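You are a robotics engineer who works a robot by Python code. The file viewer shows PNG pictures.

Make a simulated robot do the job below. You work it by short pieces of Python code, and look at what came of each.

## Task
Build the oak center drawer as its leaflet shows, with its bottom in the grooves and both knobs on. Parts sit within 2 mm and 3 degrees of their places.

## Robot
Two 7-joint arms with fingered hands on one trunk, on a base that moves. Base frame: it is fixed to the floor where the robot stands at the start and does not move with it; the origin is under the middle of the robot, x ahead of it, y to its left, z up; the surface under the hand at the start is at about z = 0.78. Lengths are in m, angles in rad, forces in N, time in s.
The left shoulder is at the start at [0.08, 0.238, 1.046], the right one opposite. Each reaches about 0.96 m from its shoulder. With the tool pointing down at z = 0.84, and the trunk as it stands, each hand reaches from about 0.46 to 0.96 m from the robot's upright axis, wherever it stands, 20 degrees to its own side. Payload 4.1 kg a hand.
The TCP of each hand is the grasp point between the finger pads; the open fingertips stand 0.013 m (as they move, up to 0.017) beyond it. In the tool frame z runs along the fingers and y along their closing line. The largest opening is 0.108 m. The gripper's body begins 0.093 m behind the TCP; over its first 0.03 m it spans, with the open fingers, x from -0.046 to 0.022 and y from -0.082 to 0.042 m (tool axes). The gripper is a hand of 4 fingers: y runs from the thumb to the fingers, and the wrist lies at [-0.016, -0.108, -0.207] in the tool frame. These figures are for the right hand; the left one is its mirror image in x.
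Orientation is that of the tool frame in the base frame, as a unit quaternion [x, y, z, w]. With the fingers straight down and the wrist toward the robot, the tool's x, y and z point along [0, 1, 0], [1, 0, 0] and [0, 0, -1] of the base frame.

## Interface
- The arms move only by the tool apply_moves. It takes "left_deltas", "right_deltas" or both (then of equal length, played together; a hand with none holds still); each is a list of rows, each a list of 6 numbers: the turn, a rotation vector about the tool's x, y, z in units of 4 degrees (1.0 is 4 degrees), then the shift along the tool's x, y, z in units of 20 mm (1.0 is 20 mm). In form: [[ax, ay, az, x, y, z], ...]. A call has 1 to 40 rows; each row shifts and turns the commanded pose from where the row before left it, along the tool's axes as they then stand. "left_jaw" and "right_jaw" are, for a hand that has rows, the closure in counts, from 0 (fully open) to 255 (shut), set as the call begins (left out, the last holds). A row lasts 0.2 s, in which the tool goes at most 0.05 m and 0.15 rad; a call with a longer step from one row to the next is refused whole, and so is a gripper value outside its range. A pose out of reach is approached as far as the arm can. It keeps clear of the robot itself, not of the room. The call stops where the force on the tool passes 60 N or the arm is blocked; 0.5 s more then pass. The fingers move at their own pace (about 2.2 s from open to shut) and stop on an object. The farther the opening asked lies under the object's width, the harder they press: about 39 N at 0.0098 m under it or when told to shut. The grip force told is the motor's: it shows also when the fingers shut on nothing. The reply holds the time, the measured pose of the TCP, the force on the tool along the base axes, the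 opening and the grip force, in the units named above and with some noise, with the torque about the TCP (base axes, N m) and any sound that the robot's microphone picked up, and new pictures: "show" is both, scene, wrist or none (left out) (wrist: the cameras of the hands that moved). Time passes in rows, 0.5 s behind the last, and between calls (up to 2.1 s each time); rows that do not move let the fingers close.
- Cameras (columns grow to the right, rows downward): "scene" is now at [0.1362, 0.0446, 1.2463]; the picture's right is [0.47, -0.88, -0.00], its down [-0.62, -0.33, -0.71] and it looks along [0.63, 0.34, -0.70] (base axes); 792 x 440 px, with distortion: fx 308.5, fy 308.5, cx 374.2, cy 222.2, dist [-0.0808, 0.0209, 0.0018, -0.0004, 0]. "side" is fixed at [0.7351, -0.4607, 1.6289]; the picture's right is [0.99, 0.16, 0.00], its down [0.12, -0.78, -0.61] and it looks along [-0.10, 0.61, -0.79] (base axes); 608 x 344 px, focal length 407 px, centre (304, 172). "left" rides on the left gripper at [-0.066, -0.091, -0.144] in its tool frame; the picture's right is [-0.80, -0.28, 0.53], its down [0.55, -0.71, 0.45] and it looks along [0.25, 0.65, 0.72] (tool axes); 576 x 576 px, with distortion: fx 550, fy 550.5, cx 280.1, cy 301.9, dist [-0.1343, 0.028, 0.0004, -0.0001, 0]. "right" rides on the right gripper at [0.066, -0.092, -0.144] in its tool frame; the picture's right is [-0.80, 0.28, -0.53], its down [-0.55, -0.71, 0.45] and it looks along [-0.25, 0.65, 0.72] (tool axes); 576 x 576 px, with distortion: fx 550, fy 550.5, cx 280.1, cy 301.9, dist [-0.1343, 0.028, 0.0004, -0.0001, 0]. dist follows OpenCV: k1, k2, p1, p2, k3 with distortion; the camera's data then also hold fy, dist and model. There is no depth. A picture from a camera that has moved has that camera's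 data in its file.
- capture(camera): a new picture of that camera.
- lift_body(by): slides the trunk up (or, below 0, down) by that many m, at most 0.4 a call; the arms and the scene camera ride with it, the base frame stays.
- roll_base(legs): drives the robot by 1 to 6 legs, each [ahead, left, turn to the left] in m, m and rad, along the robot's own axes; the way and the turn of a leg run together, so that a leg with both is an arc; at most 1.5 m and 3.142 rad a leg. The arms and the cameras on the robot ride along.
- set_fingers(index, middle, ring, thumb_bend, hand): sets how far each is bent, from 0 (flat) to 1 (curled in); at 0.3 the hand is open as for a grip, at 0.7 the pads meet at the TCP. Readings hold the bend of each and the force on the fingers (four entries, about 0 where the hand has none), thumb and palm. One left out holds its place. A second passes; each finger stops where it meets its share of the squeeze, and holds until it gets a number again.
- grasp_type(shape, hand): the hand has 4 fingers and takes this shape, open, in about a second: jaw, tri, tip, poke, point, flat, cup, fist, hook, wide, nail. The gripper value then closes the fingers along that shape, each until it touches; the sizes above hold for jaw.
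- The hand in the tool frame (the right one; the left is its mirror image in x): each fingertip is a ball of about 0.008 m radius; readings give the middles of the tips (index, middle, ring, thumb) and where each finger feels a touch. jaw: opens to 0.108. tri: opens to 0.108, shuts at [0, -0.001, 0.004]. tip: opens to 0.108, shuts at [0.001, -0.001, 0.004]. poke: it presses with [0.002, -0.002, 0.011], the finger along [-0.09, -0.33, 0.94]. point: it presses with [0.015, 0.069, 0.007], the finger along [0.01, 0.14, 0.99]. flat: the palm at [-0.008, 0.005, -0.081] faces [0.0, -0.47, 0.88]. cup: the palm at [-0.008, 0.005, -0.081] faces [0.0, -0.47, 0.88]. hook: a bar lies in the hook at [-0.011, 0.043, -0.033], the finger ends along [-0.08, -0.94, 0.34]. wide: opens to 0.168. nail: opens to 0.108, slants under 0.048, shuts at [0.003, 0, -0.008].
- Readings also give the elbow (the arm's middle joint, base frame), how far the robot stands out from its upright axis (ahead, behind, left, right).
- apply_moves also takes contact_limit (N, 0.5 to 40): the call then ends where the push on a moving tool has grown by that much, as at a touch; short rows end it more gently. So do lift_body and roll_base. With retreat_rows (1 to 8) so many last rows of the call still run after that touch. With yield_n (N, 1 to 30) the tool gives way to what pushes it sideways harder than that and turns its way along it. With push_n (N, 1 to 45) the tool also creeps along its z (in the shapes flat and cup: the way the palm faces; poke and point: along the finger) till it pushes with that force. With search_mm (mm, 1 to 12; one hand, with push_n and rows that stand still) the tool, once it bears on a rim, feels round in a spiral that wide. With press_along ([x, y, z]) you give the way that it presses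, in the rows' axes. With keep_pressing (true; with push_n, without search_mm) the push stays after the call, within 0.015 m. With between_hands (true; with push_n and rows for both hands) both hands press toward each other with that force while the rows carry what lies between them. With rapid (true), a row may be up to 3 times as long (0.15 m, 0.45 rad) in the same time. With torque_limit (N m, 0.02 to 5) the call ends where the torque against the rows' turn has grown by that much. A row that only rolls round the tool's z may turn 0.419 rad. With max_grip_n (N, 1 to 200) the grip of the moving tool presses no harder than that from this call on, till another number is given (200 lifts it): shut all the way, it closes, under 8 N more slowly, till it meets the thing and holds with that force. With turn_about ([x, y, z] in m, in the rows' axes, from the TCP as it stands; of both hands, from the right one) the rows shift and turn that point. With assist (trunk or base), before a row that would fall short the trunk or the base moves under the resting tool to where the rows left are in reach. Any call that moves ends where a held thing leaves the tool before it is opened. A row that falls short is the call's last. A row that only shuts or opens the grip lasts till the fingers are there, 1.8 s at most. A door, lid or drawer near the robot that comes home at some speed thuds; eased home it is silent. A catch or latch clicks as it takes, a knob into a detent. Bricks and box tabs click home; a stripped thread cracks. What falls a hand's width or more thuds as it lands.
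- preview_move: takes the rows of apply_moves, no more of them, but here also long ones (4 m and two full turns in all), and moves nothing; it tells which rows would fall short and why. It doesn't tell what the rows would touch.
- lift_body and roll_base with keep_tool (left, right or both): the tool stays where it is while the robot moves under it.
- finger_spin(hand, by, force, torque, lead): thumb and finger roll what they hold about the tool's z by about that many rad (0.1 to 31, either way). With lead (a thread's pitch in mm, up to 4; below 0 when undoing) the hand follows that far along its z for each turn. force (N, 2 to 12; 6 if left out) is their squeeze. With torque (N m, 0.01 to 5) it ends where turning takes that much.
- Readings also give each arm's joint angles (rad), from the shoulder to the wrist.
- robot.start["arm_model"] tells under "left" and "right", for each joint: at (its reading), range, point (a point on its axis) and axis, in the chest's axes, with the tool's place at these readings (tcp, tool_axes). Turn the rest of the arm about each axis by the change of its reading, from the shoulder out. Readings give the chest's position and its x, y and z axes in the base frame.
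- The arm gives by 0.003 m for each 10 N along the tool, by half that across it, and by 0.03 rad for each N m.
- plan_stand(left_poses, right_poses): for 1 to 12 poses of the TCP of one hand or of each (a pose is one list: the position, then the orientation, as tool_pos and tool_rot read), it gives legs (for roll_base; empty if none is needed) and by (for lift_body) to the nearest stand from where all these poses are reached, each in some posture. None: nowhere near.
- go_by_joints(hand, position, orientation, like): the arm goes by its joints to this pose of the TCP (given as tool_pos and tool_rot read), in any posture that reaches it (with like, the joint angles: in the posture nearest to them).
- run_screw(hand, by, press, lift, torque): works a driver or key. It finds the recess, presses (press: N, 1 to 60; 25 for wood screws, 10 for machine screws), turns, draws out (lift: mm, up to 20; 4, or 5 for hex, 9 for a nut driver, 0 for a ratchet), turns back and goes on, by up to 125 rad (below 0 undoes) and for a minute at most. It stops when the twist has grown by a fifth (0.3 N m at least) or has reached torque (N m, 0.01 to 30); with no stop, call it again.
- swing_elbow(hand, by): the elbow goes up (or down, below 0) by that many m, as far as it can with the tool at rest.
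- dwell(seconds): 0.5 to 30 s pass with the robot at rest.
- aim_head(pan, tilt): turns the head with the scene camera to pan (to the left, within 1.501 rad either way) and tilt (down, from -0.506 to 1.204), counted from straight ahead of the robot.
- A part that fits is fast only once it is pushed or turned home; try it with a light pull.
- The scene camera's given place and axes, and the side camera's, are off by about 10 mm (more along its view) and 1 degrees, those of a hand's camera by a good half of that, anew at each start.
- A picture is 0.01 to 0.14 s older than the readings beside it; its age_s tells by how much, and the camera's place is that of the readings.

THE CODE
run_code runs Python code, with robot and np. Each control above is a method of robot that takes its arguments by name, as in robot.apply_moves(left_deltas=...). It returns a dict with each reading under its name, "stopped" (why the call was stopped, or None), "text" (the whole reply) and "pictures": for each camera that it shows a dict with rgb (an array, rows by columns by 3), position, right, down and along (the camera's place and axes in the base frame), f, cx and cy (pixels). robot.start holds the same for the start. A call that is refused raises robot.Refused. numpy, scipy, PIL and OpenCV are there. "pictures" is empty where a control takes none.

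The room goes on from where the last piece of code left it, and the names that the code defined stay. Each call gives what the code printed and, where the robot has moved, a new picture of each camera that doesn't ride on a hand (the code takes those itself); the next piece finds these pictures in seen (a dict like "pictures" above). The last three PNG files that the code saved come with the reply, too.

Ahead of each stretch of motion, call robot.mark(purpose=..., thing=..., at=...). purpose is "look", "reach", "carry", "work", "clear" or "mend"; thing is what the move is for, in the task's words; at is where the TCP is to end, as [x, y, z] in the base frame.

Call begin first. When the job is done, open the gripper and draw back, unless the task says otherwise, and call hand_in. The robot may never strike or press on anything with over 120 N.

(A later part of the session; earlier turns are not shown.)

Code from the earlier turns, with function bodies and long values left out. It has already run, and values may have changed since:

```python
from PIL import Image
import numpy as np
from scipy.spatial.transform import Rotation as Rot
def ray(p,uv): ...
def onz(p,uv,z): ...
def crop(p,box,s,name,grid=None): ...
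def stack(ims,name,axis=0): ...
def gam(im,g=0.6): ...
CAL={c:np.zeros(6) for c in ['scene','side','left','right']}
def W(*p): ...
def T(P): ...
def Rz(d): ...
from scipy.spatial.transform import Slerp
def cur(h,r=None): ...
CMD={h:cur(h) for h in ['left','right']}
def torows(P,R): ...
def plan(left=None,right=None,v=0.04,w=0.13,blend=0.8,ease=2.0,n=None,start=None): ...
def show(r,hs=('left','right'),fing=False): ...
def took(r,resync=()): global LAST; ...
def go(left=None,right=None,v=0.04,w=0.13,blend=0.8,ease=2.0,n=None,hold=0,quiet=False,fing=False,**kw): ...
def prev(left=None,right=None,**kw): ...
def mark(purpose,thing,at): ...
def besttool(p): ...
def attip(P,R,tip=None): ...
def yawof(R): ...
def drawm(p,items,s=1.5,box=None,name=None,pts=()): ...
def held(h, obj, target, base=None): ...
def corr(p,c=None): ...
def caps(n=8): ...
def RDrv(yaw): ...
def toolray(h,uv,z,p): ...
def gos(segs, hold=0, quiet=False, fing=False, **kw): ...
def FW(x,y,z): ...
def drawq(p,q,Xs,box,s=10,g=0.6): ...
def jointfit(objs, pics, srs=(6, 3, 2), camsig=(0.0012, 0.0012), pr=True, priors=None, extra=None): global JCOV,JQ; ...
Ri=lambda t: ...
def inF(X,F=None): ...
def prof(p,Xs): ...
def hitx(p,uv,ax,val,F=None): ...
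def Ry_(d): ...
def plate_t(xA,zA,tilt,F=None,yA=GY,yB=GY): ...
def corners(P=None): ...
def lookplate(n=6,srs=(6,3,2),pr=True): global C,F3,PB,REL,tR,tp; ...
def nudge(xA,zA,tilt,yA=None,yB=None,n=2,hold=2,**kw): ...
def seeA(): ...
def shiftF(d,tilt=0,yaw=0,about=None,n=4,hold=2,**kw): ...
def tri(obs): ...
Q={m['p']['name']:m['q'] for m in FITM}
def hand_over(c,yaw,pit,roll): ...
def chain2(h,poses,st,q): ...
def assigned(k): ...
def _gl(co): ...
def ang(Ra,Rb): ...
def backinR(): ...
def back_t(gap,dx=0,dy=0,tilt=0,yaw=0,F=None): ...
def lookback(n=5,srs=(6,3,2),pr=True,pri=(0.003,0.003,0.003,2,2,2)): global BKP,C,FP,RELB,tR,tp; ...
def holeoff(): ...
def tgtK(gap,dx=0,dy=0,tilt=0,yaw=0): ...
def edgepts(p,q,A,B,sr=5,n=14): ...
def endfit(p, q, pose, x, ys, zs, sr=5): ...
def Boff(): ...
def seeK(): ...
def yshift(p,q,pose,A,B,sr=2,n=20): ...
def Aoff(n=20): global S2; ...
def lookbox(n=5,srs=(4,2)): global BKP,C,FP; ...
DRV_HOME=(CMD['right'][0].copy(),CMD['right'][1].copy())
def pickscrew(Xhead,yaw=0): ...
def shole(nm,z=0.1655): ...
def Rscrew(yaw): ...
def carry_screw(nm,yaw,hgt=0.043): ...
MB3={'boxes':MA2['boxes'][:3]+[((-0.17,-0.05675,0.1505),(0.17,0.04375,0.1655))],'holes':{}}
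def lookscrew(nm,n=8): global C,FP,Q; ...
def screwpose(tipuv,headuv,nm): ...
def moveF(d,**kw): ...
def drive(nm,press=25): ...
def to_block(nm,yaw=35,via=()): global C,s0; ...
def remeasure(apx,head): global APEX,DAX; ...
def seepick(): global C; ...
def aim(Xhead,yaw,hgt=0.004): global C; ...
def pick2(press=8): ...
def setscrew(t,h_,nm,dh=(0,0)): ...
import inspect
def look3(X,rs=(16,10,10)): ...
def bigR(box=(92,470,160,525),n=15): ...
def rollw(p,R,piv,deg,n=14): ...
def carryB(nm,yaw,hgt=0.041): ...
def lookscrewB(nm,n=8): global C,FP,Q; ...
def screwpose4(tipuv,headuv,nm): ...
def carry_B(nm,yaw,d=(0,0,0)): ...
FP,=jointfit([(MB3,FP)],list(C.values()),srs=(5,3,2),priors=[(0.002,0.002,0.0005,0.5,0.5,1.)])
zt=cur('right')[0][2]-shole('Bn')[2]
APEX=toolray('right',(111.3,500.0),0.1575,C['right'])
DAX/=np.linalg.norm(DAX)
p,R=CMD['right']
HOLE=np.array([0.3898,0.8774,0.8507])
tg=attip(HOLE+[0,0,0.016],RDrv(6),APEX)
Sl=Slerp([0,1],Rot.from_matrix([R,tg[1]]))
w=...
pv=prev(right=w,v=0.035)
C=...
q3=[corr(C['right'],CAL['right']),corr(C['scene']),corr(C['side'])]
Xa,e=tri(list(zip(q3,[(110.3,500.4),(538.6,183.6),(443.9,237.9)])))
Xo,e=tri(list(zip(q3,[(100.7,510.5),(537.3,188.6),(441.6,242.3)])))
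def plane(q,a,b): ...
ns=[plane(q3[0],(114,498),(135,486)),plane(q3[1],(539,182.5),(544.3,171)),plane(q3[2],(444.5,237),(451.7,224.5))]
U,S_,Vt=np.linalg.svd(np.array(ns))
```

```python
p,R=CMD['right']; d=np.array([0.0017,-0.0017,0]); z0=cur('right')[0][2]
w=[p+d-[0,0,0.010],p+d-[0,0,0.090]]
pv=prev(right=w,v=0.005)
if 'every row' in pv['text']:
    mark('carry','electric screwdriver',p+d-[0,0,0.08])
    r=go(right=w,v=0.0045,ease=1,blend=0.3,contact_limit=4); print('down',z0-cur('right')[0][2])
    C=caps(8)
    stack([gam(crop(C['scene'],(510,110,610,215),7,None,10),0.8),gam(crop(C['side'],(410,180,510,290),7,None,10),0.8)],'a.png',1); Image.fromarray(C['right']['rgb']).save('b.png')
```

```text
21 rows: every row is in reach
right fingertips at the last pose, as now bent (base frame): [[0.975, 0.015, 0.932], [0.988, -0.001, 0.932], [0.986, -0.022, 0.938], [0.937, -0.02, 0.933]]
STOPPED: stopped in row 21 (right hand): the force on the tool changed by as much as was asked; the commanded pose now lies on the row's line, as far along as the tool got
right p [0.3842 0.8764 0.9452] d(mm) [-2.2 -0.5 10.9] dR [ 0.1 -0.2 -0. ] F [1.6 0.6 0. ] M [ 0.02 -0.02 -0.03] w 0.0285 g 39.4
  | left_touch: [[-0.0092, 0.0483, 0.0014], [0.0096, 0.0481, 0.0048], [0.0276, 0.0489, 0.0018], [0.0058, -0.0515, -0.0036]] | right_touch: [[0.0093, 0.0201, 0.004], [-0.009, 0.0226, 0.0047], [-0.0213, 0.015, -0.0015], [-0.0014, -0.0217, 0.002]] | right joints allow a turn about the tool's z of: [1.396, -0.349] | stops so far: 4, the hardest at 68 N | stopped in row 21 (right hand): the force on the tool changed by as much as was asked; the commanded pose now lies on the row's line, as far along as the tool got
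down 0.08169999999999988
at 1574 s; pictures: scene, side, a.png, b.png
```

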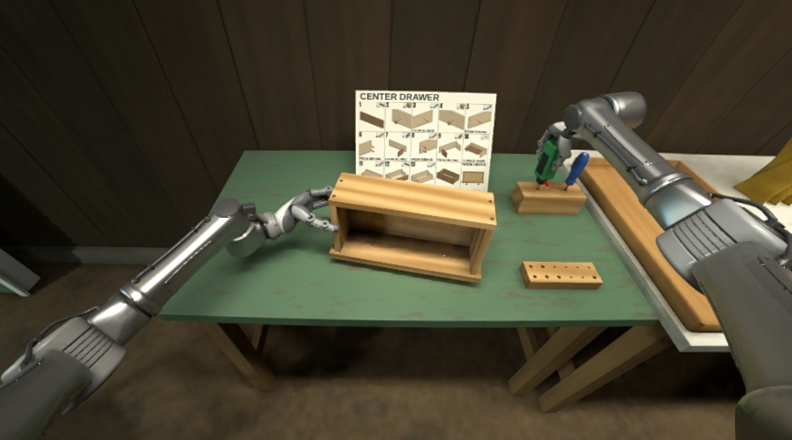

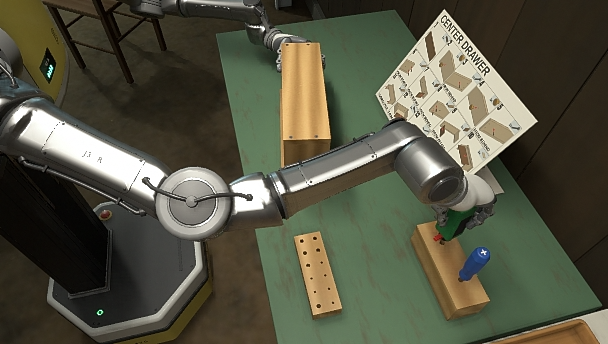

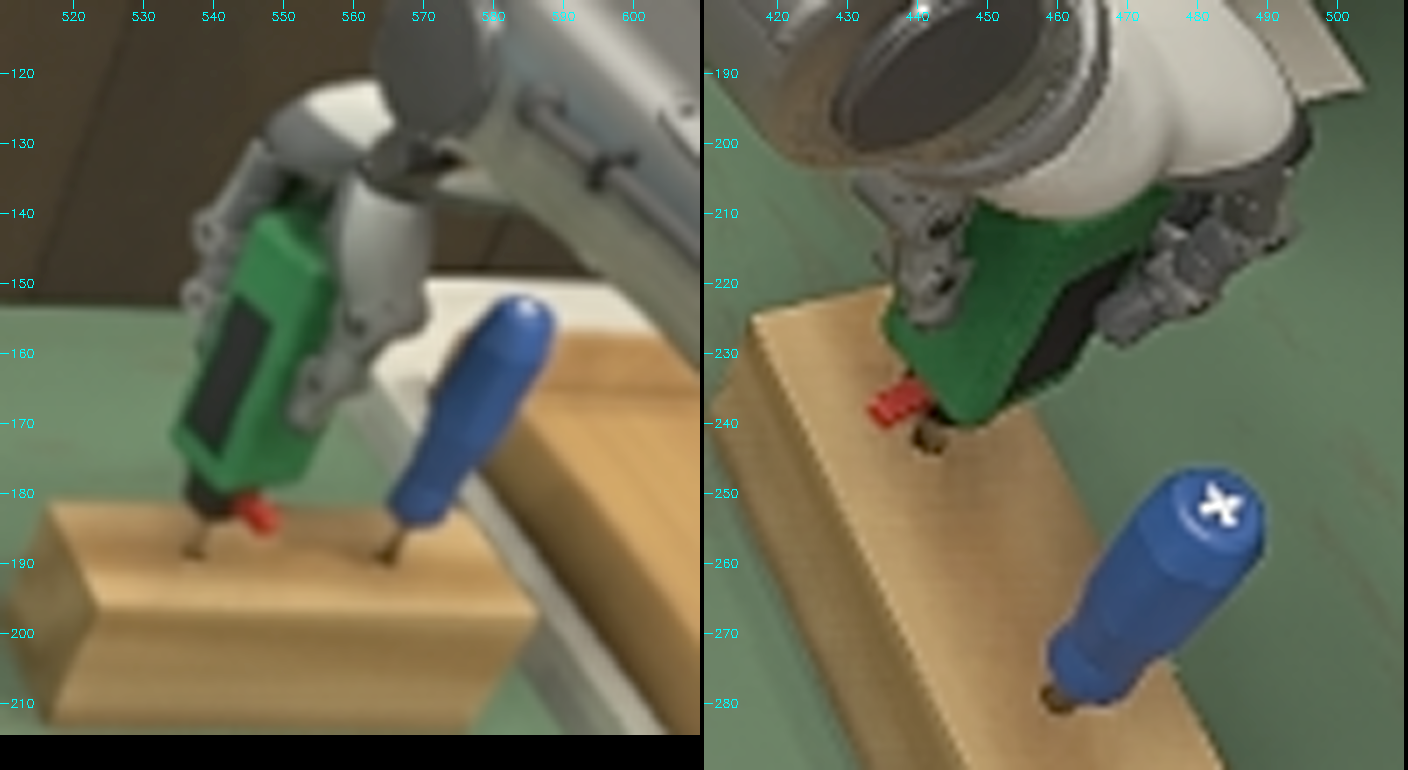

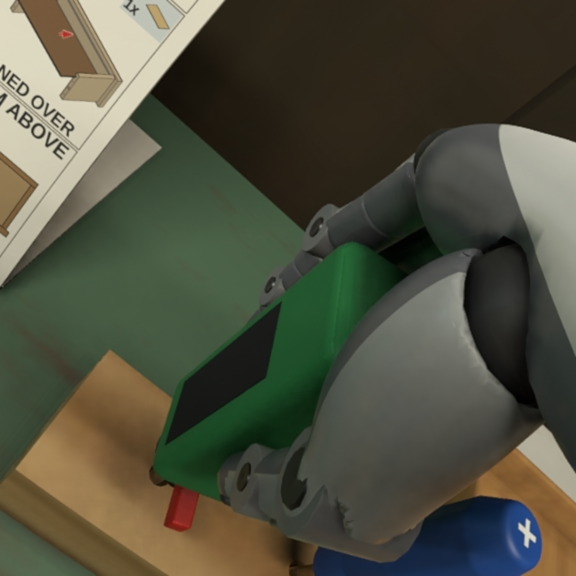

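```python
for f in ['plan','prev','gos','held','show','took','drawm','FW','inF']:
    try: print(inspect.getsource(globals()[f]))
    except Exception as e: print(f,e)
print(type(MB3), MB3 if len(str(MB3))<1500 else str(MB3)[:1500])
print(CMD['left'], cur('left'))
qs=corr(C['side']); qc=corr(C['scene'])
for uv in [(376,95),(434,206),(503,193)]: print('side',uv,T(onz(qs,uv,0.781)[0]))
for uv in [(489,196)]: print('scene',uv,T(onz(qc,uv,0.781)[0]))
print(tri([(qs,(537,120)),(qc,(497,93))]), tri([(qs,(444,9)),(qc,(356,90))]))
```

```text
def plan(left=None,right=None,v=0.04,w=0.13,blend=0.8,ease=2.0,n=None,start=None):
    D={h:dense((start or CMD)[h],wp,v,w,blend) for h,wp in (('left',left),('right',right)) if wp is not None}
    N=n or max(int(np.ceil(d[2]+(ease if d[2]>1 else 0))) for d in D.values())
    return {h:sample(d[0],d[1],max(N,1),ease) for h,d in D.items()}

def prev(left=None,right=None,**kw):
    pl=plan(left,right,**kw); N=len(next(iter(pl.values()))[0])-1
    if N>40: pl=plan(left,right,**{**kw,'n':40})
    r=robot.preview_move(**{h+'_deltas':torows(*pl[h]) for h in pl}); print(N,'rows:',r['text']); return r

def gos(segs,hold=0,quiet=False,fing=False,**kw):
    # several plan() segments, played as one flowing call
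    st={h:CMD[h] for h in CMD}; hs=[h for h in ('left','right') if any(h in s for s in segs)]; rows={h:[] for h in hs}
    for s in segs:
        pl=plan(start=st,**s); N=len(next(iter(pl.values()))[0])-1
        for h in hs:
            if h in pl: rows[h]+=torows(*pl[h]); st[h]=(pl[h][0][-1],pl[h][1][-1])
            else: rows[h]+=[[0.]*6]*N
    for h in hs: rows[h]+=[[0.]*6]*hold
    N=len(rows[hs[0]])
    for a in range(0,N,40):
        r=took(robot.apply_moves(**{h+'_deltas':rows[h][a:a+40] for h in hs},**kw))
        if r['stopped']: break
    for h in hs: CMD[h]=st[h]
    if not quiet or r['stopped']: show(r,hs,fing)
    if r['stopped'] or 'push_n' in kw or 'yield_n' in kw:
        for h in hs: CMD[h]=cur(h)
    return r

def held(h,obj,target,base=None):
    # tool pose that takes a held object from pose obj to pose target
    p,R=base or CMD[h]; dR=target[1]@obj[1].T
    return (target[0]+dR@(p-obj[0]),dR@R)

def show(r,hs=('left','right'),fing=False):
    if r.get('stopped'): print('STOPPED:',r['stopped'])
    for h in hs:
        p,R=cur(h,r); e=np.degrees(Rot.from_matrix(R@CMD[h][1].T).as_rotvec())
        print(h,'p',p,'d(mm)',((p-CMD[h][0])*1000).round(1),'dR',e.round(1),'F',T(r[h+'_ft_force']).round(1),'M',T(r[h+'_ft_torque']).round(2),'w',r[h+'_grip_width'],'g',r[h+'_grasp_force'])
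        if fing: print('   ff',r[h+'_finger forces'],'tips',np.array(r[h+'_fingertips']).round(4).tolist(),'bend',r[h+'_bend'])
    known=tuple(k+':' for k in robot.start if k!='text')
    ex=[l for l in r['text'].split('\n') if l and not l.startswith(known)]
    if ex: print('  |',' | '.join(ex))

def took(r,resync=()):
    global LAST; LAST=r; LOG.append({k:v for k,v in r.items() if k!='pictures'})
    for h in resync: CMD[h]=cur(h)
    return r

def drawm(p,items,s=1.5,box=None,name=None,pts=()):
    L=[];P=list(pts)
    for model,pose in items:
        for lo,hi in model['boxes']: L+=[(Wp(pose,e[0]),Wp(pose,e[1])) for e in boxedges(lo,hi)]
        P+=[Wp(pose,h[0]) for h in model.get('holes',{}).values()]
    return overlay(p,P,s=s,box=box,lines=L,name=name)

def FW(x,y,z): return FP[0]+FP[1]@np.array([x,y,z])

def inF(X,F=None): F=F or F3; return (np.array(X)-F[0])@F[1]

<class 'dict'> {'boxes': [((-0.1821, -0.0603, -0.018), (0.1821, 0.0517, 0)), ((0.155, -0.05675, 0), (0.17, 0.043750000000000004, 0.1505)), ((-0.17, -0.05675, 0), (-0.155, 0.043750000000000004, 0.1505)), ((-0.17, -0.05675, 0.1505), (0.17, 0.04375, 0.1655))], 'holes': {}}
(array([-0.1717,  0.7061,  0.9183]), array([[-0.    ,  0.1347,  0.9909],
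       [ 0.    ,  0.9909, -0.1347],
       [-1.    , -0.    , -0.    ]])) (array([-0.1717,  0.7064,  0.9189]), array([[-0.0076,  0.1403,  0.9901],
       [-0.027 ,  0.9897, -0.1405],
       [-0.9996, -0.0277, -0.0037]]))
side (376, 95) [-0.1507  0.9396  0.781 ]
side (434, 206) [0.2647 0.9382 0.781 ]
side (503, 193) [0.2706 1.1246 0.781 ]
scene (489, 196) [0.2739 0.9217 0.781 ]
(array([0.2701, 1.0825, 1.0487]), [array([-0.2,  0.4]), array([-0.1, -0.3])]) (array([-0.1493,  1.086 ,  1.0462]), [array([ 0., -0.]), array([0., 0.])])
at 1574 s; pictures: none, as the robot has not moved
```

```python
C=caps(8); FP,=jointfit([(MB3,FP)],list(C.values()),srs=(5,3,2),priors=[(0.002,0.002,0.0005,0.5,0.5,1.)]); print(FP[0],yawof(FP[1]),FP[1][:,2])
GB=(np.array([0.005,0.008,0.158]),np.array([[1,0,0],[0,0,-1],[0,1,0.]]))   # columns: tool x,y,z in the box frame
print(GB[1][:,0],GB[1][:,1],GB[1][:,2])
def gripR(P,dy=0): return (P[0]+P[1]@(GB[0]+[0,dy,0]),P[1]@GB[1])
Eb=np.array([0,-0.0603,-0.018]); Kb=np.array([0,-0.016,-0.043]); TZ=0.781
Rxd=lambda d: Rot.from_euler('x',d,degrees=True).as_matrix()
EF=np.array([-0.01,0.660,TZ]); YF=177
def tipped(th,dz=0,E=None,yaw=None):
    R=Rz(YF if yaw is None else yaw)@Rxd(th); return ((EF if E is None else E)+[0,0,dz]-R@Eb,R)
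def airpath(F0,th1=42,n=8,clr=0.008):
    P1=tipped(th1); Sl=Slerp([0,1],Rot.from_matrix([F0[1],P1[1]])); E0=F0[0]+F0[1]@Eb; out=[(F0[0]+[0,0,0.006],F0[1])]
    for s in np.linspace(0,1,n+1)[1:]:
        R=Sl(s).as_matrix(); E=E0+(EF-E0)*s; p=E-R@Eb
        low=min((p+R@(b+[x,0,0]))[2] for b,xs in((Eb,0.182),(Kb,0.095)) for x in(-xs,xs)); p[2]+=TZ+clr-low; out.append((p,R))
    return out
p,R=CMD['right']; g=gripR(FP); pre=gripR(FP,0.085); Sl=Slerp([0,1],Rot.from_matrix([R,g[1]]))
wR=[p+[0,0,0.085],(np.array([0.35,0.74,1.07]),Sl(0.2).as_matrix()),(np.array([0.25,0.53,1.03]),Sl(0.7).as_matrix()),(np.array([0.06,0.505,0.99]),g[1]),pre,g]
print(g[0],pre[0]); pv=prev(right=wR,v=0.045,w=0.13)
AP=airpath(FP)
wl=[held('left',FP,P) for P in AP+[tipped(42)]]; print([w_[0] for w_ in wl]); pv=prev(left=wl,v=0.02,w=0.06)
wr=[gripR(P) for P in AP+[tipped(t_) for t_ in(42,55,70,80,91.2)]]; print([w_[0] for w_ in wr]); pv=prev(right=wR+wr,v=0.05,w=0.14)
```

```text
obj 0 left 88 0 mad 0.10; obj 0 scene 137 0 mad 0.09; obj 0 side 70 0 mad 0.13;
[-0.0105  0.6642  0.8239] 168.66225755164754 [-0.0003  0.0129  0.9999]
[1. 0. 0.] [0. 0. 1.] [ 0. -1.  0.]
[-0.017   0.6594  0.982 ] [-0.0337  0.576   0.983 ]
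22 rows: every row is in reach
right fingertips at the last pose, as now bent (base frame): [[0.602, 0.287, 1.009], [0.607, 0.268, 1.012], [0.605, 0.249, 1.001], [0.602, 0.275, 0.959]]
[array([-0.1717,  0.7061,  0.9243]), array([-0.1716,  0.7055,  0.9265]), array([-0.1716,  0.7051,  0.9251]), array([-0.1716,  0.705 ,  0.9227]), array([-0.1718,  0.7051,  0.9193]), array([-0.1721,  0.7052,  0.915 ]), array([-0.1726,  0.7054,  0.9127]), array([-0.1732,  0.7055,  0.9108]), array([-0.1739,  0.7055,  0.9079]), array([-0.1739,  0.7055,  0.8999])]
15 rows: every row is in reach
left fingertips at the last pose, as now bent (base frame): [[0.62, 0.454, 0.871], [0.61, 0.45, 0.857], [0.597, 0.45, 0.843], [0.536, 0.419, 0.933]]
[array([-0.017 ,  0.6594,  0.988 ]), array([-0.0154,  0.6673,  0.9921]), array([-0.014 ,  0.6756,  0.9919]), array([-0.0128,  0.6842,  0.99  ]), array([-0.012 ,  0.693 ,  0.9862]), array([-0.0114,  0.7019,  0.9808]), array([-0.0111,  0.7106,  0.9765]), array([-0.0111,  0.7191,  0.9719]), array([-0.0115,  0.7272,  0.9655]), array([-0.0115,  0.7272,  0.9575]), array([-0.0095,  0.7651,  0.9379]), array([-0.0076,  0.8021,  0.9054]), array([-0.0065,  0.8215,  0.8788]), array([-0.0057,  0.8374,  0.8456])]
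32 rows: every row is in reach
right fingertips at the last pose, as now bent (base frame): [[0.786, 0.355, 0.845], [0.796, 0.339, 0.843], [0.792, 0.317, 0.85], [0.744, 0.327, 0.848]]
at 1574 s; pictures: scene, side
```

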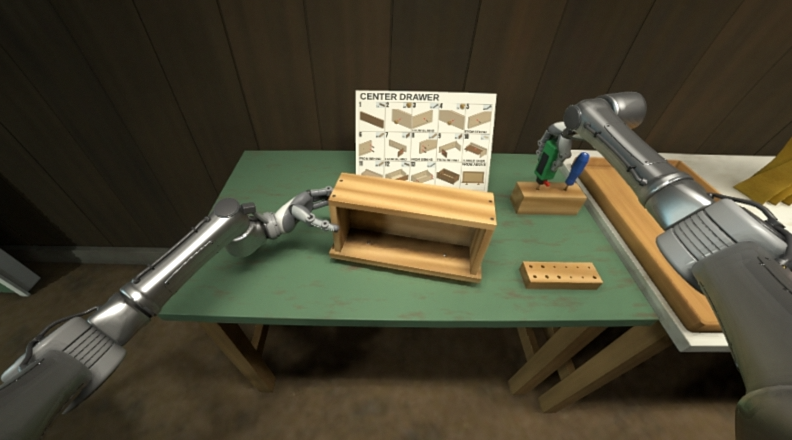

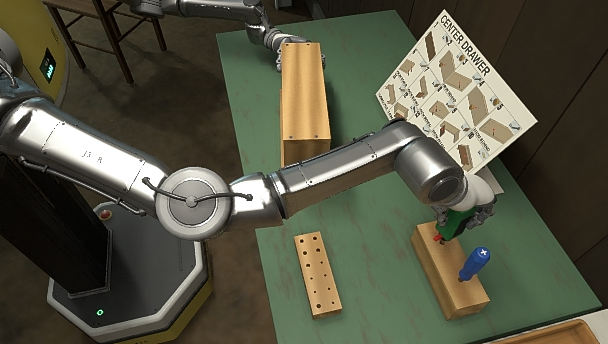

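```python
p,R=CMD['right']; pre=gripR(FP,0.07)
wR=[p+[0,0,0.11],(np.array([0.35,0.74,1.08]),Sl(0.2).as_matrix()),(np.array([0.25,0.53,1.03]),Sl(0.7).as_matrix()),(np.array([0.05,0.51,0.99]),g[1]),pre]
pv=prev(right=wR,v=0.04,w=0.13)
if 'every row' in pv['text']:
    mark('clear','electric screwdriver',p+[0,0,0.11])
    r=go(right=[p],n=1,right_jaw=80)
    if not r['stopped']:
        pl=plan(right=wR,v=0.04,w=0.13,ease=2.5); rows=torows(*pl['right']); P_=pl['right'][0]
        k=next(i for i,x in enumerate(P_) if x[2]>p[2]+0.09); print(k,np.array(P_[:k+2])-p)
        r=took(robot.apply_moves(right_deltas=rows[:k])) if False else None
        mark('reach','drawer',g[0])
        r=go(right=wR,v=0.04,w=0.13,ease=2.5,hold=2); print(r['right_joint angles'],T(r['right_elbow']))
    C=caps(8); FP,=jointfit([(MB3,FP)],list(C.values()),srs=(5,3,2),priors=[(0.002,0.002,0.0005,0.5,0.5,1.)]); print(FP[0],yawof(FP[1]),FP[1][:,2])
    Image.fromarray(gam(C['right']['rgb'],0.7)).save('b.png')
```

```text
23 rows: every row is in reach
right fingertips at the last pose, as now bent (base frame): [[0.533, 0.272, 1.01], [0.538, 0.254, 1.013], [0.536, 0.234, 1.002], [0.533, 0.26, 0.96]]
right p [0.3854 0.8777 0.9464] d(mm) [1.2 1.3 1.2] dR [0.1 0.1 0.1] F [-0.6  0.6 -0.9] M [ 0.01 -0.01 -0.02] w 0.0764 g 0.1
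  | left_mean force: [-0.45, 0.77, 0.74] | left_touch: [[-0.0095, 0.0483, 0.0012], [0.0097, 0.048, 0.0052], [0.0269, 0.0488, 0.0012], [0.0063, -0.0518, -0.004]] | right_mean force: [0.14, -0.05, 0.09] | right joints allow a turn about the tool's z of: [1.396, -0.349] | stops so far: 4, the hardest at 68 N
4 [[ 0.      0.      0.    ]
 [-0.     -0.      0.0079]
 [-0.     -0.0001  0.0314]
 [-0.0004 -0.0016  0.0694]
 [-0.0031 -0.0123  0.0995]
 [-0.0098 -0.0393  0.1154]]
right p [-0.0304  0.592   0.9859] d(mm) [0.4 1.2 3.1] dR [0.1 0.3 0. ] F [-0.2  0.8 -0.6] M [-0.02 -0.04  0.02] w 0.0764 g 0.0
  | left_mean force: [0.24, -1.68, 0.4] | left_touch: [[-0.0102, 0.0475, 0.0018], [0.0091, 0.0478, 0.0049], [0.0275, 0.0487, -0.0007], [0.0065, -0.0518, -0.003]] | right_mean force: [0.02, 0.04, 0.01] | right joints allow a turn about the tool's z of: [1.222, -4.887] | stops so far: 4, the hardest at 68 N
[0.216, 0.267, -0.862, 1.655, -1.922, -1.201, 1.85] [0.2254 0.2066 0.8553]
 obj 0 left 85 0 mad 0.09; obj 0 right 22 0 mad 0.05; obj 0 scene 124 0 mad 0.16; obj 0 side 92 0 mad 0.10;
[-0.0111  0.6641  0.8237] 168.79354608577626 [0.0016 0.0125 0.9999]
at 1583 s; pictures: scene, side, b.png
```

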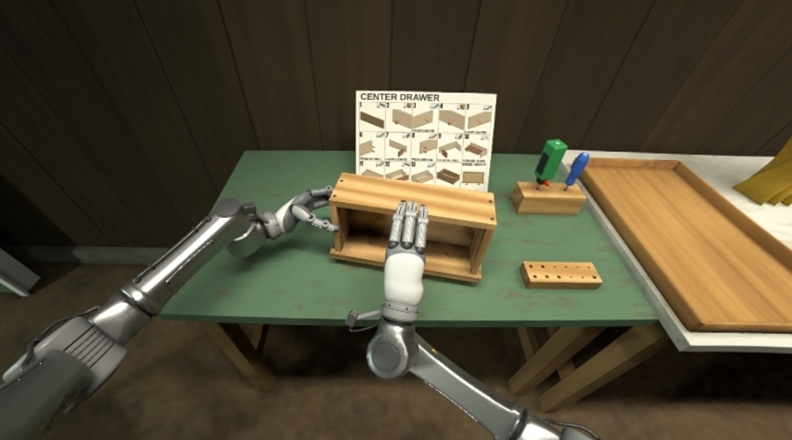

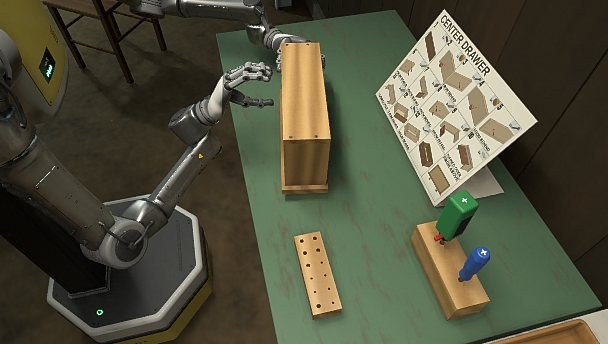

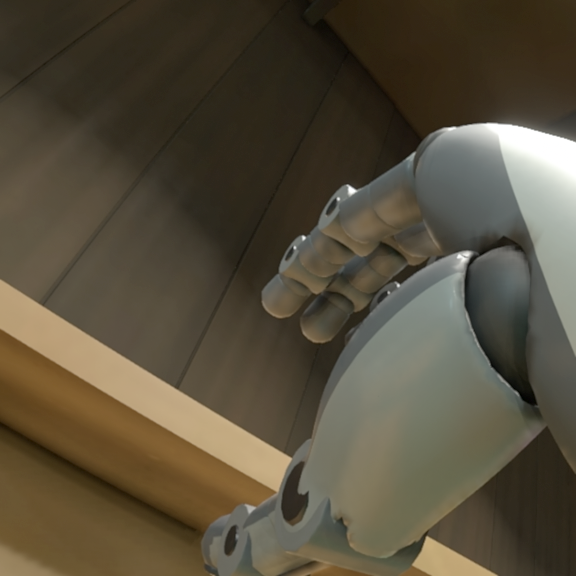

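```python
tp,tR=besttool(C['right']); print(tp,cur('right')[0],CMD['right'][0])
g=gripR(FP); off=0.5*(tp+cur('right')[0])-CMD['right'][0]; print(off)
gc=(g[0]-off*[0,0,1],g[1]); AP=airpath(FP)
wr=[held('right',FP,P,base=gc) for P in AP+[tipped(t_) for t_ in(42,55,70,80,91.2)]]
pv=prev(right=[gc]+wr,v=0.02,w=0.06)
if 'every row' in pv['text']:
    mark('reach','drawer',g[0])
    r=go(right=[gc],v=0.018,ease=2,right_jaw=130,hold=1)
    print(inF(cur('right')[0],FP))
    if not r['stopped'] and abs(inF(cur('right')[0],FP)[2]-0.158)<0.004:
        r=go(right=[gc],n=1,hold=1,right_jaw=255,fing=True); show(r,['left'])
    C=caps(8); FP,=jointfit([(MB3,FP)],list(C.values()),srs=(5,3,2),priors=[(0.002,0.002,0.0005,0.5,0.5,1.)]); print(FP[0],yawof(FP[1]),FP[1][:,2])
    Image.fromarray(gam(C['right']['rgb'],0.7)).save('b.png')
```

```text
[-0.0302  0.5923  0.9862] [-0.0304  0.592   0.9859] [-0.0308  0.5908  0.9828]
[0.0005 0.0014 0.0032]
33 rows: every row is in reach
right fingertips at the last pose, as now bent (base frame): [[0.803, 0.36, 0.843], [0.81, 0.343, 0.844], [0.817, 0.326, 0.848], [0.724, 0.316, 0.847]]
right p [-0.0171  0.6604  0.9807] d(mm) [0.1 1.2 2.1] dR [ 0.   0.2 -0. ] F [0.3 1.4 0.8] M [-0.02 -0.   -0.02] w 0.0527 g 0.1
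  | left_touch: [[-0.0106, 0.048, 0.0021], [0.0086, 0.0483, 0.0053], [0.0268, 0.0489, 0.0003], [0.0069, -0.0519, -0.0023]] | right joints allow a turn about the tool's z of: [1.047, -5.061] | stops so far: 4, the hardest at 68 N
[0.0051 0.0068 0.1569]
right p [-0.0172  0.6607  0.9809] d(mm) [0.1 1.4 2.3] dR [ 0.1 -0.1 -0.2] F [0.3 0.3 1.7] M [ 0.06 -0.18  0.01] w 0.0098 g 39.1
   ff [19.9, 12.0, 6.2, 0.0, 36.4, 0.0] tips [[0.0083, 0.0113, 0.0041], [-0.0102, 0.0118, 0.0049], [-0.0268, 0.0128, 0.0005], [-0.0002, -0.0136, 0.0024]] bend [0.68, 0.67, 0.67, 0.65]
  | left_mean force: [-0.02, -1.31, 0.43] | left_touch: [[-0.0105, 0.0477, 0.0018], [0.0085, 0.0477, 0.0054], [0.0268, 0.0482, -0.0005], [0.006, -0.0521, -0.0029]] | right_mean force: [-0.11, 0.15, 0.8] | right_touch: [[0.0075, 0.0075, 0.0043], [-0.01, 0.0069, 0.0037], [-0.0269, 0.007, -0.0002], [0.0006, -0.0075, 0.0017]] | right joints allow a turn about the tool's z of: [1.047, -5.061] | stops so far: 4, the hardest at 68 N
left p [-0.1722  0.706   0.9189] d(mm) [-0.4 -0.   0.6] dR [-1.5  0.3 -0.3] F [ 0.7 -2.   1.9] M [-0.05  0.02 -0.05] w 0.0945 g 29.8
  | left_mean force: [-0.02, -1.31, 0.43] | left_touch: [[-0.0105, 0.0477, 0.0018], [0.0085, 0.0477, 0.0054], [0.0268, 0.0482, -0.0005], [0.006, -0.0521, -0.0029]] | right_mean force: [-0.11, 0.15, 0.8] | right_touch: [[0.0075, 0.0075, 0.0043], [-0.01, 0.0069, 0.0037], [-0.0269, 0.007, -0.0002], [0.0006, -0.0075, 0.0017]] | right joints allow a turn about the tool's z of: [1.047, -5.061] | stops so far: 4, the hardest at 68 N
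 obj 0 left 91 0 mad 0.11; obj 0 right 34 0 mad 0.08; obj 0 scene 123 0 mad 0.14; obj 0 side 91 0 mad 0.12;
[-0.0112  0.6642  0.8236] 168.76014395727566 [0.0009 0.01   0.9999]
at 1588 s; pictures: scene, side, b.png
```

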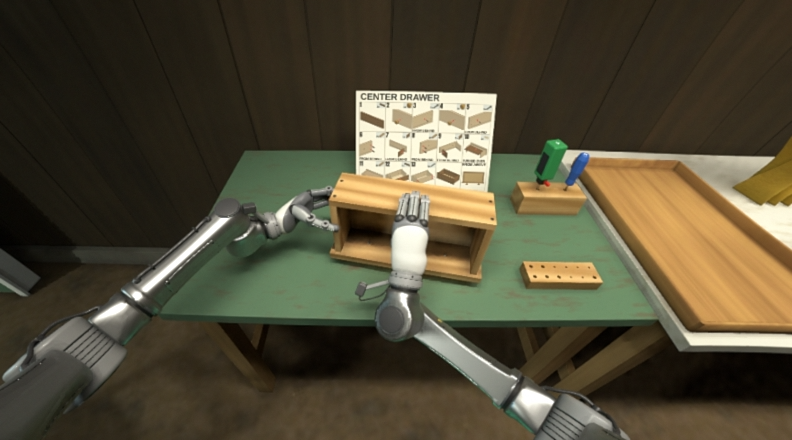

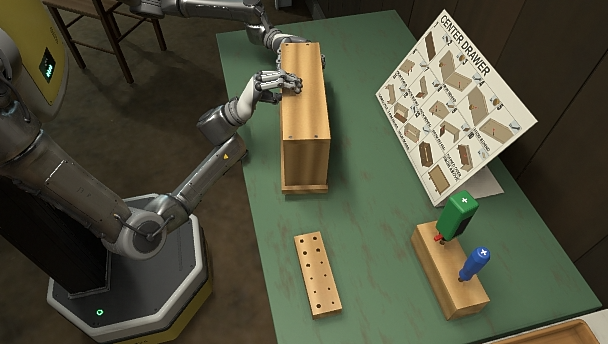

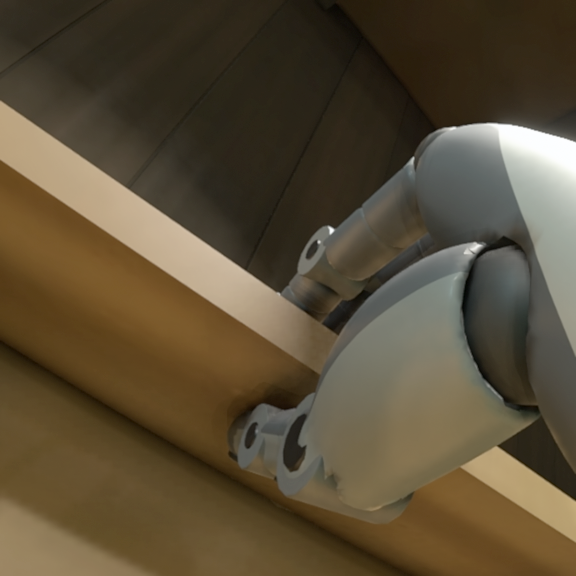

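```python
F0=(FP[0].copy(),FP[1].copy()); BL=CMD['left']; BR=CMD['right']
def airpose(s,clr,th1=42):
    P1=tipped(th1); R=Slerp([0,1],Rot.from_matrix([F0[1],P1[1]]))(s).as_matrix(); E0=F0[0]+F0[1]@Eb; E=E0+(EF-E0)*s; p=E-R@Eb
    lows=np.array([(p+R@(b+[x,0,0]))[2] for b,xs in((Eb,0.182),(Kb,0.095)) for x in(-xs,xs)]); lo=min(lows[:2].min(),lows[2:].min())
    a,b=lows[:2].min(),lows[2:].min(); k=0.004; sm=-k*np.log(np.exp(-(a-lo)/k)+np.exp(-(b-lo)/k))+lo
    p[2]+=TZ+clr-sm; return (p,R)
ss=lambda x: (lambda y:y*y*(3-2*y))(np.clip(x,0,1))
N=26; seq=[]
for i in range(1,N+1):
    lift=ss(i/6); s=ss((i-4)/(N-4)); P=airpose(s,0.010*lift-0.004*ss((i-18)/8))
    seq.append((P,0.004*lift))
def rows2(seq):
    out={}
    for h,B in (('left',BL),('right',BR)):
        ps=[CMD[h][0]]; Rs=[CMD[h][1]]
        for P,ex in seq:
            p,R=held(h,F0,P,base=B); ps.append(p+[0,0,ex*(h=='right')]); Rs.append(R)
        out[h]=(np.array(ps),np.array(Rs))
    return out
pl=rows2(seq); print(np.c_[pl['left'][0],pl['right'][0]][::2])
pv=robot.preview_move(**{h+'_deltas':torows(*pl[h]) for h in pl}); print(pv['text'])
if pv['text'].count('every row')>=1 and 'short' not in pv['text']:
    mark('carry','drawer',pl['right'][0][-1])
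    r=took(robot.apply_moves(**{h+'_deltas':torows(*pl[h])+[[0.]*6]*2 for h in pl}))
    for h in pl: CMD[h]=(pl[h][0][-1],pl[h][1][-1])
    show(r,fing=True)
    C=caps(8); P=seq[-1][0]; FP,=jointfit([(MB3,P)],list(C.values()),srs=(8,5,3,2),priors=[(0.004,0.004,0.004,2,2,2.)]); print(FP[0]-P[0],np.degrees(Rot.from_matrix(FP[1]@P[1].T).as_rotvec()))
    print('E ends',FW(0.182,*Eb[1:]),FW(-0.182,*Eb[1:]))
    stack([drawm(C['scene'],[(MB3,FP)],s=3,box=(290,140,540,320)),drawm(C['side'],[(MB3,FP)],s=3,box=(200,20,400,220))],'a.png',1)
```

```text
[[-0.1717  0.7061  0.9183 -0.0173  0.6592  0.9786]
 [-0.1717  0.7061  0.9215 -0.0173  0.6592  0.9829]
 [-0.1717  0.7061  0.9263 -0.0173  0.6592  0.9896]
 [-0.1717  0.7059  0.9289 -0.0169  0.6606  0.9937]
 [-0.1716  0.7057  0.9287 -0.0161  0.6645  0.9946]
 [-0.1715  0.7054  0.928  -0.0149  0.6705  0.9951]
 [-0.1714  0.7053  0.9263 -0.0137  0.6783  0.9943]
 [-0.1714  0.7053  0.9236 -0.0126  0.6873  0.9918]
 [-0.1716  0.7055  0.9202 -0.0117  0.6967  0.9878]
 [-0.172   0.7057  0.9171 -0.0112  0.7057  0.9832]
 [-0.1724  0.7059  0.9137 -0.0111  0.7137  0.9778]
 [-0.1729  0.7059  0.91   -0.0112  0.7199  0.9719]
 [-0.1732  0.7059  0.9069 -0.0113  0.7239  0.9671]
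 [-0.1734  0.7059  0.9056 -0.0114  0.7254  0.9652]]
every row is in reach
left fingertips at the last pose, as now bent (base frame): [[0.622, 0.454, 0.878], [0.611, 0.45, 0.863], [0.598, 0.45, 0.849], [0.537, 0.419, 0.939]]
right fingertips at the last pose, as now bent (base frame): [[0.67, 0.309, 0.975], [0.677, 0.292, 0.975], [0.68, 0.275, 0.978], [0.656, 0.295, 0.958]]
left p [-0.1735  0.7049  0.9061] d(mm) [-0.2 -1.1  0.5] dR [-0.   0.1 -0.1] F [ 2.2 -0.1  1.9] M [ 0.7  -0.07  0.01] w 0.0946 g 30.1
   ff [14.8, 9.2, 4.9, 0.0, 29.0, 0.0] tips [[-0.0117, 0.0501, 0.0046], [0.0094, 0.0535, 0.0049], [0.0259, 0.0551, 0.0009], [0.0069, -0.0561, 0.0021]] bend [0.37, 0.36, 0.36, 0.35]
right p [-0.0098  0.727   0.9676] d(mm) [1.7 1.6 2.4] dR [0.2 0.1 0. ] F [ -1.9  -0.6 -15.2] M [0.08 0.02 0.02] w 0.0061 g 38.6
   ff [16.5, 7.8, 3.6, 0.0, 40.4, 0.1] tips [[0.0082, 0.007, 0.0033], [-0.0103, 0.0083, 0.0029], [-0.028, 0.0078, 0.0001], [-0.0007, -0.0167, 0.0028]] bend [0.71, 0.7, 0.7, 0.63]
  | left_mean force: [1.59, -2.06, 1.12] | left_touch: [[-0.0108, 0.0468, 0.0009], [0.0101, 0.0484, 0.0037], [0.0273, 0.0492, 0.0008], [0.0057, -0.0521, -0.0028]] | right_mean force: [-1.12, 2.2, -15.7] | right_touch: [[0.0078, 0.0034, 0.0033], [-0.0106, 0.0029, 0.0035], [-0.0284, 0.0033, 0.0002], [-0.0003, -0.0119, 0.0043]] | left joints allow a turn about the tool's z of: [2.094, -1.92] | right joints allow a turn about the tool's z of: [0.698, -2.443] | stops so far: 4, the hardest at 68 N
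 obj 0 left 117 0 mad 0.09; obj 0 right 33 0 mad 0.05; obj 0 scene 84 0 mad 0.17; obj 0 side 117 0 mad 0.14;
[ 0.0002  0.0046 -0.0052] [ 3.66    0.2946 -0.0263]
E ends [-0.1917  0.6775  0.7858] [0.1717 0.6584 0.7827]
at 1594 s; pictures: scene, side, a.png
```

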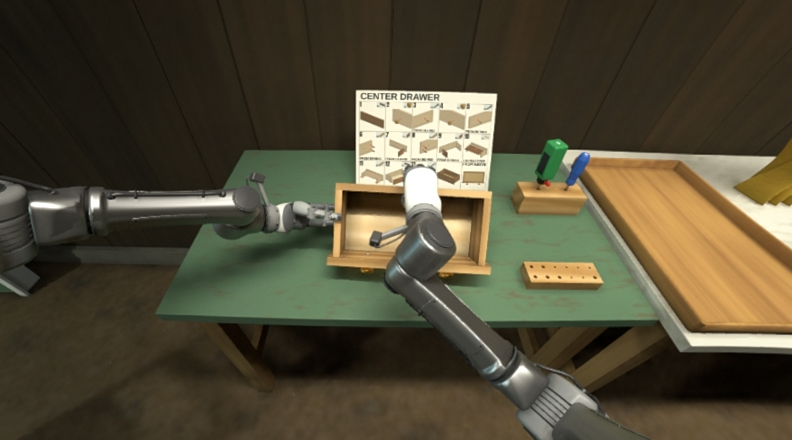

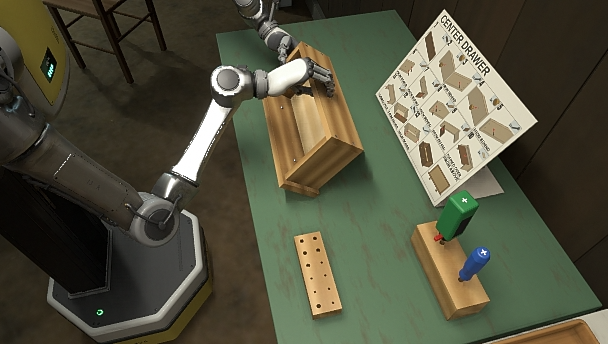

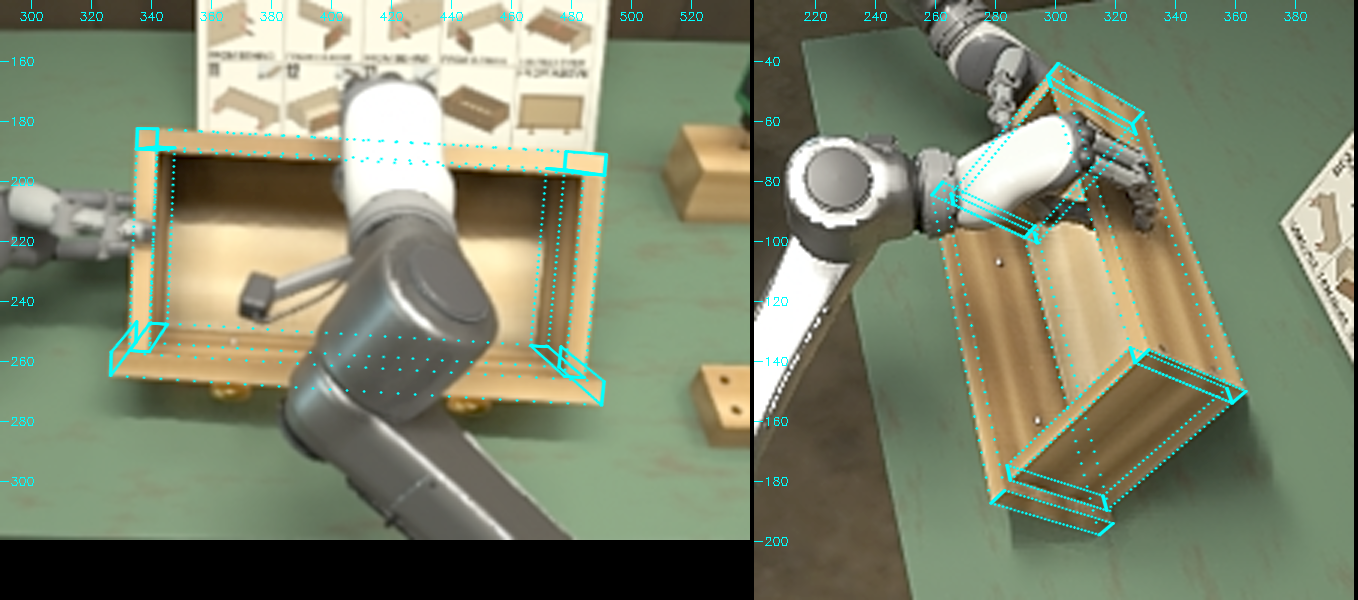

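```python
EF=np.array([-0.010,0.667,TZ]); P=tipped(45)
tl=held('left',F0,P,base=BL); tr=held('right',F0,P,base=BR); print(tl[0]-CMD['left'][0],tr[0]-CMD['right'][0])
ml=(CMD['left'][0]-[0,0,0.004],CMD['left'][1]); mr=(CMD['right'][0]-[0,0,0.006],CMD['right'][1])
tr=(tr[0]-[0,0,0.001],tr[1])
mark('carry','drawer',tr[0])
r=gos([dict(left=[ml],right=[mr],n=3,ease=1),dict(left=[tl],right=[tr],n=5,ease=1.5)],hold=3,fing=True)
C=caps(8); FP,=jointfit([(MB3,P)],list(C.values()),srs=(8,5,3,2),priors=[(0.004,0.004,0.004,2,2,2.)]); print(FP[0]-P[0],np.degrees(Rot.from_matrix(FP[1]@P[1].T).as_rotvec()))
print('E ends',FW(0.182,*Eb[1:]),FW(-0.182,*Eb[1:])); print(inF(cur('right')[0],FP),inF(cur('left')[0],FP))
stack([gam(C['left']['rgb'],0.7),gam(C['right']['rgb'],0.7)],'b.png',1)
```

```text
[ 0.0003  0.0131 -0.0084] [ 0.0005  0.016  -0.0139]
left p [-0.1728  0.7189  0.8971] d(mm) [ 0.2 -0.1 -0.1] dR [-1.   0.1 -0.3] F [ 0.1 -0.7 -0.1] M [ 0.2  -0.12 -0.14] w 0.0949 g 29.9
   ff [15.2, 8.5, 3.8, 0.0, 27.6, 0.1] tips [[-0.0087, 0.0522, 0.0054], [0.0094, 0.0535, 0.0049], [0.027, 0.0534, 0.0009], [0.0069, -0.0561, 0.0021]] bend [0.37, 0.36, 0.36, 0.35]
right p [-0.0096  0.7424  0.9568] d(mm) [1.3 1.  6.5] dR [0.1 0.  0.4] F [-0.5  1.2 -3.2] M [ 0.01 -0.06  0.01] w 0.006 g 39.0
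   ff [19.9, 10.1, 5.2, 0.0, 37.0, 0.0] tips [[0.0086, 0.0081, 0.0032], [-0.0103, 0.0083, 0.0029], [-0.028, 0.0078, 0.0001], [-0.0003, -0.0161, 0.0021]] bend [0.7, 0.7, 0.7, 0.63]
  | left_mean force: [-0.15, -0.17, -0.57] | left_touch: [[-0.0095, 0.0479, 0.0025], [0.0104, 0.0477, 0.004], [0.0272, 0.049, 0.0008], [0.0066, -0.0517, -0.0041]] | right_mean force: [0.54, 0.67, -4.72] | right_touch: [[0.0082, 0.0043, 0.0031], [-0.01, 0.0043, 0.0031], [-0.0281, 0.002, -0.0007], [0.0001, -0.0116, 0.0036]] | left joints allow a turn about the tool's z of: [1.92, -1.571] | right joints allow a turn about the tool's z of: [0.698, -2.269] | stops so far: 4, the hardest at 68 N
 obj 0 left 114 0 mad 0.08; obj 0 right 36 0 mad 0.05; obj 0 scene 91 0 mad 0.14; obj 0 side 117 0 mad 0.11;
[-0.0006  0.0001 -0.0035] [ 1.7093 -0.0748 -0.3691]
E ends [-0.192   0.6794  0.7785] [0.1714 0.658  0.7783]
[0.0037 0.0085 0.1623] [ 0.1652 -0.0085  0.0962]
at 1597 s; pictures: scene, side, b.png
```

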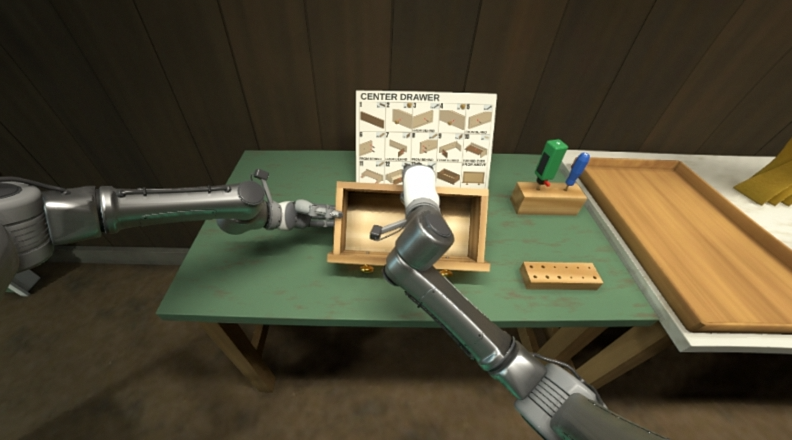

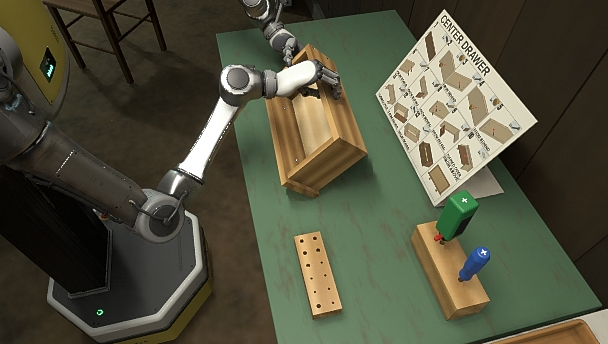

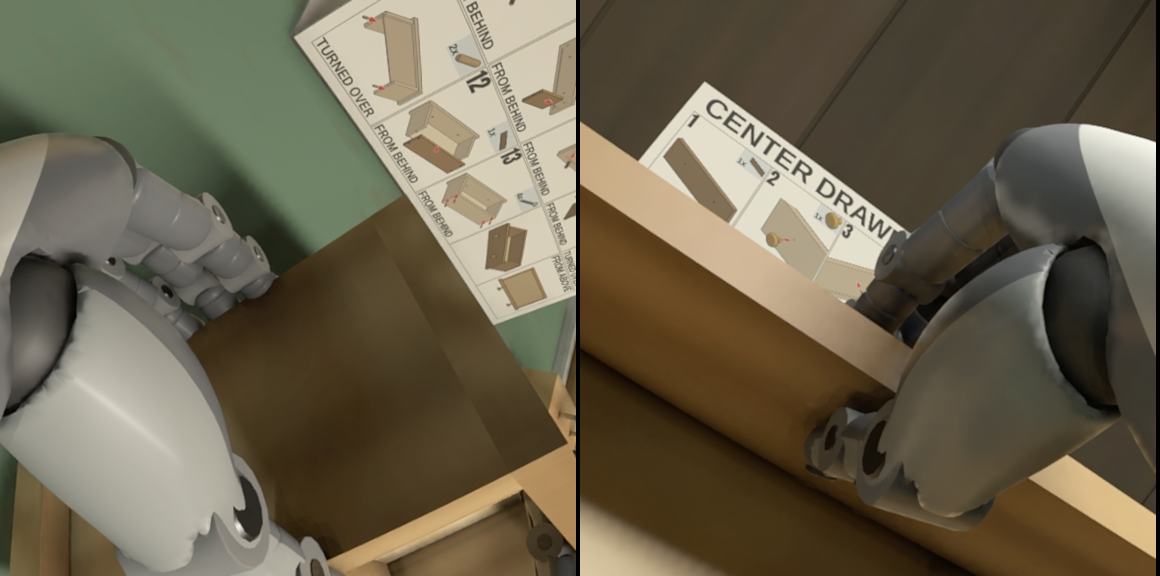

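```python
Ec=FW(*Eb); ax=FP[1][:,0].copy(); ax[2]=0; ax/=np.linalg.norm(ax)
th0=np.degrees(np.arccos(FP[1][2,2])); print(th0,Ec,ax)
pR,RR=CMD['right']; offR=cur('right')[0]-pR
def pivR(th):
    dR=Rot.from_rotvec(ax*np.radians(th-th0)).as_matrix(); return (Ec+dR@(pR+offR-Ec)-offR,dR@RR)
pl_,Rl_=CMD['left']; out1=pl_-0.045*Rl_[:,2]; out2=(pl_-0.12*Rl_[:,2]+[0,-0.02,0.05],Rl_)
wr=[pivR(t_) for t_ in np.linspace(th0,86,9)[1:]]
pv=prev(left=[out1,out2],right=wr,v=0.015,w=0.05); pv2=prev(right=wr+[pivR(95)],v=0.015,w=0.05)
if 'every row' in pv['text'] and 'every row' in pv2['text']:
    mark('clear','drawer',out1)
    r=go(left=[pl_],n=1,left_jaw=70,quiet=True); print(r['left_grip_width'])
    if not r['stopped']:
        r=go(left=[out1,out2],v=0.03,ease=2)
    if not r['stopped']:
        mark('carry','drawer',pivR(91.2)[0])
        r=go(right=wr,v=0.012,w=0.045,ease=3,hold=2,fing=True)
    C=caps(8); dR=Rot.from_rotvec(ax*np.radians(86-th0)).as_matrix(); P=(Ec+dR@(FP[0]-Ec),dR@FP[1])
    FP,=jointfit([(MB3,P)],list(C.values()),srs=(8,5,3,2),priors=[(0.004,0.004,0.004,2,2,2.)]); print(FP[0]-P[0],np.degrees(Rot.from_matrix(FP[1]@P[1].T).as_rotvec()))
    print('E ends',FW(0.182,*Eb[1:]),FW(-0.182,*Eb[1:]),'back edge',FW(0.17,-0.05675,0.1655),FW(-0.17,-0.05675,0.1655))
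    stack([gam(C['left']['rgb'],0.7),gam(C['right']['rgb'],0.7)],'b.png',1)
```

```text
43.28918290095719 [-0.0103  0.6687  0.7784] [-0.9983  0.0588  0.    ]
17 rows: every row is in reach
left fingertips at the last pose, as now bent (base frame): [[0.568, 0.561, 0.922], [0.557, 0.557, 0.909], [0.544, 0.557, 0.896], [0.488, 0.527, 0.989]]
right fingertips at the last pose, as now bent (base frame): [[0.778, 0.349, 0.855], [0.784, 0.332, 0.855], [0.79, 0.315, 0.858], [0.758, 0.333, 0.854]]
21 rows: every row is in reach
right fingertips at the last pose, as now bent (base frame): [[0.787, 0.352, 0.825], [0.793, 0.335, 0.825], [0.8, 0.319, 0.828], [0.767, 0.336, 0.828]]
0.121
left p [-0.2944  0.7019  0.9532] d(mm) [-1.5  1.7  0.7] dR [-1.4  0.3 -0.2] F [-0.3 -0.3 -0.4] M [ 0.03 -0.01  0.03] w 0.121 g 0.0
  | right_touch: [[0.0081, 0.0037, 0.0031], [-0.0107, 0.0044, 0.0031], [-0.0278, 0.0029, 0.0002], [-0.0005, -0.0105, 0.0033]] | left joints allow a turn about the tool's z of: [2.269, -1.745] | stops so far: 4, the hardest at 68 N
right p [-0.0038  0.8441  0.8545] d(mm) [1.2 1.4 1.4] dR [0.1 0.3 0.4] F [ 0.  -1.2 -6. ] M [0.   0.01 0.02] w 0.0062 g 39.2
   ff [19.9, 9.3, 5.0, 0.1, 35.3, 0.0] tips [[0.0085, 0.0087, 0.0029], [-0.0092, 0.0087, 0.0032], [-0.0278, 0.0087, 0.0003], [-0.0003, -0.0161, 0.0021]] bend [0.7, 0.7, 0.7, 0.63]
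  | left_mean force: [0.04, -0.16, 0.03] | right_mean force: [-0.65, -0.33, -5.96] | right_touch: [[0.0086, 0.0039, 0.0035], [-0.0092, 0.0037, 0.0036], [-0.0285, 0.0037, 0.0001], [0.0007, -0.0107, 0.0029]] | right joints allow a turn about the tool's z of: [1.047, -1.222] | stops so far: 4, the hardest at 68 N
 obj 0 left 250 0 mad 0.12; obj 0 right 51 0 mad 0.08; obj 0 scene 81 0 mad 0.13; obj 0 side 85 0 mad 0.13;
[0.0002 0.0008 0.0009] [-2.0826 -0.0306 -0.0326]
E ends [-0.1918  0.6781  0.7794] [0.1716 0.6565 0.7803] back edge [-0.1689  0.8604  0.7892] [0.1705 0.8401 0.79  ]
at 1605 s; pictures: scene, side, b.png
```

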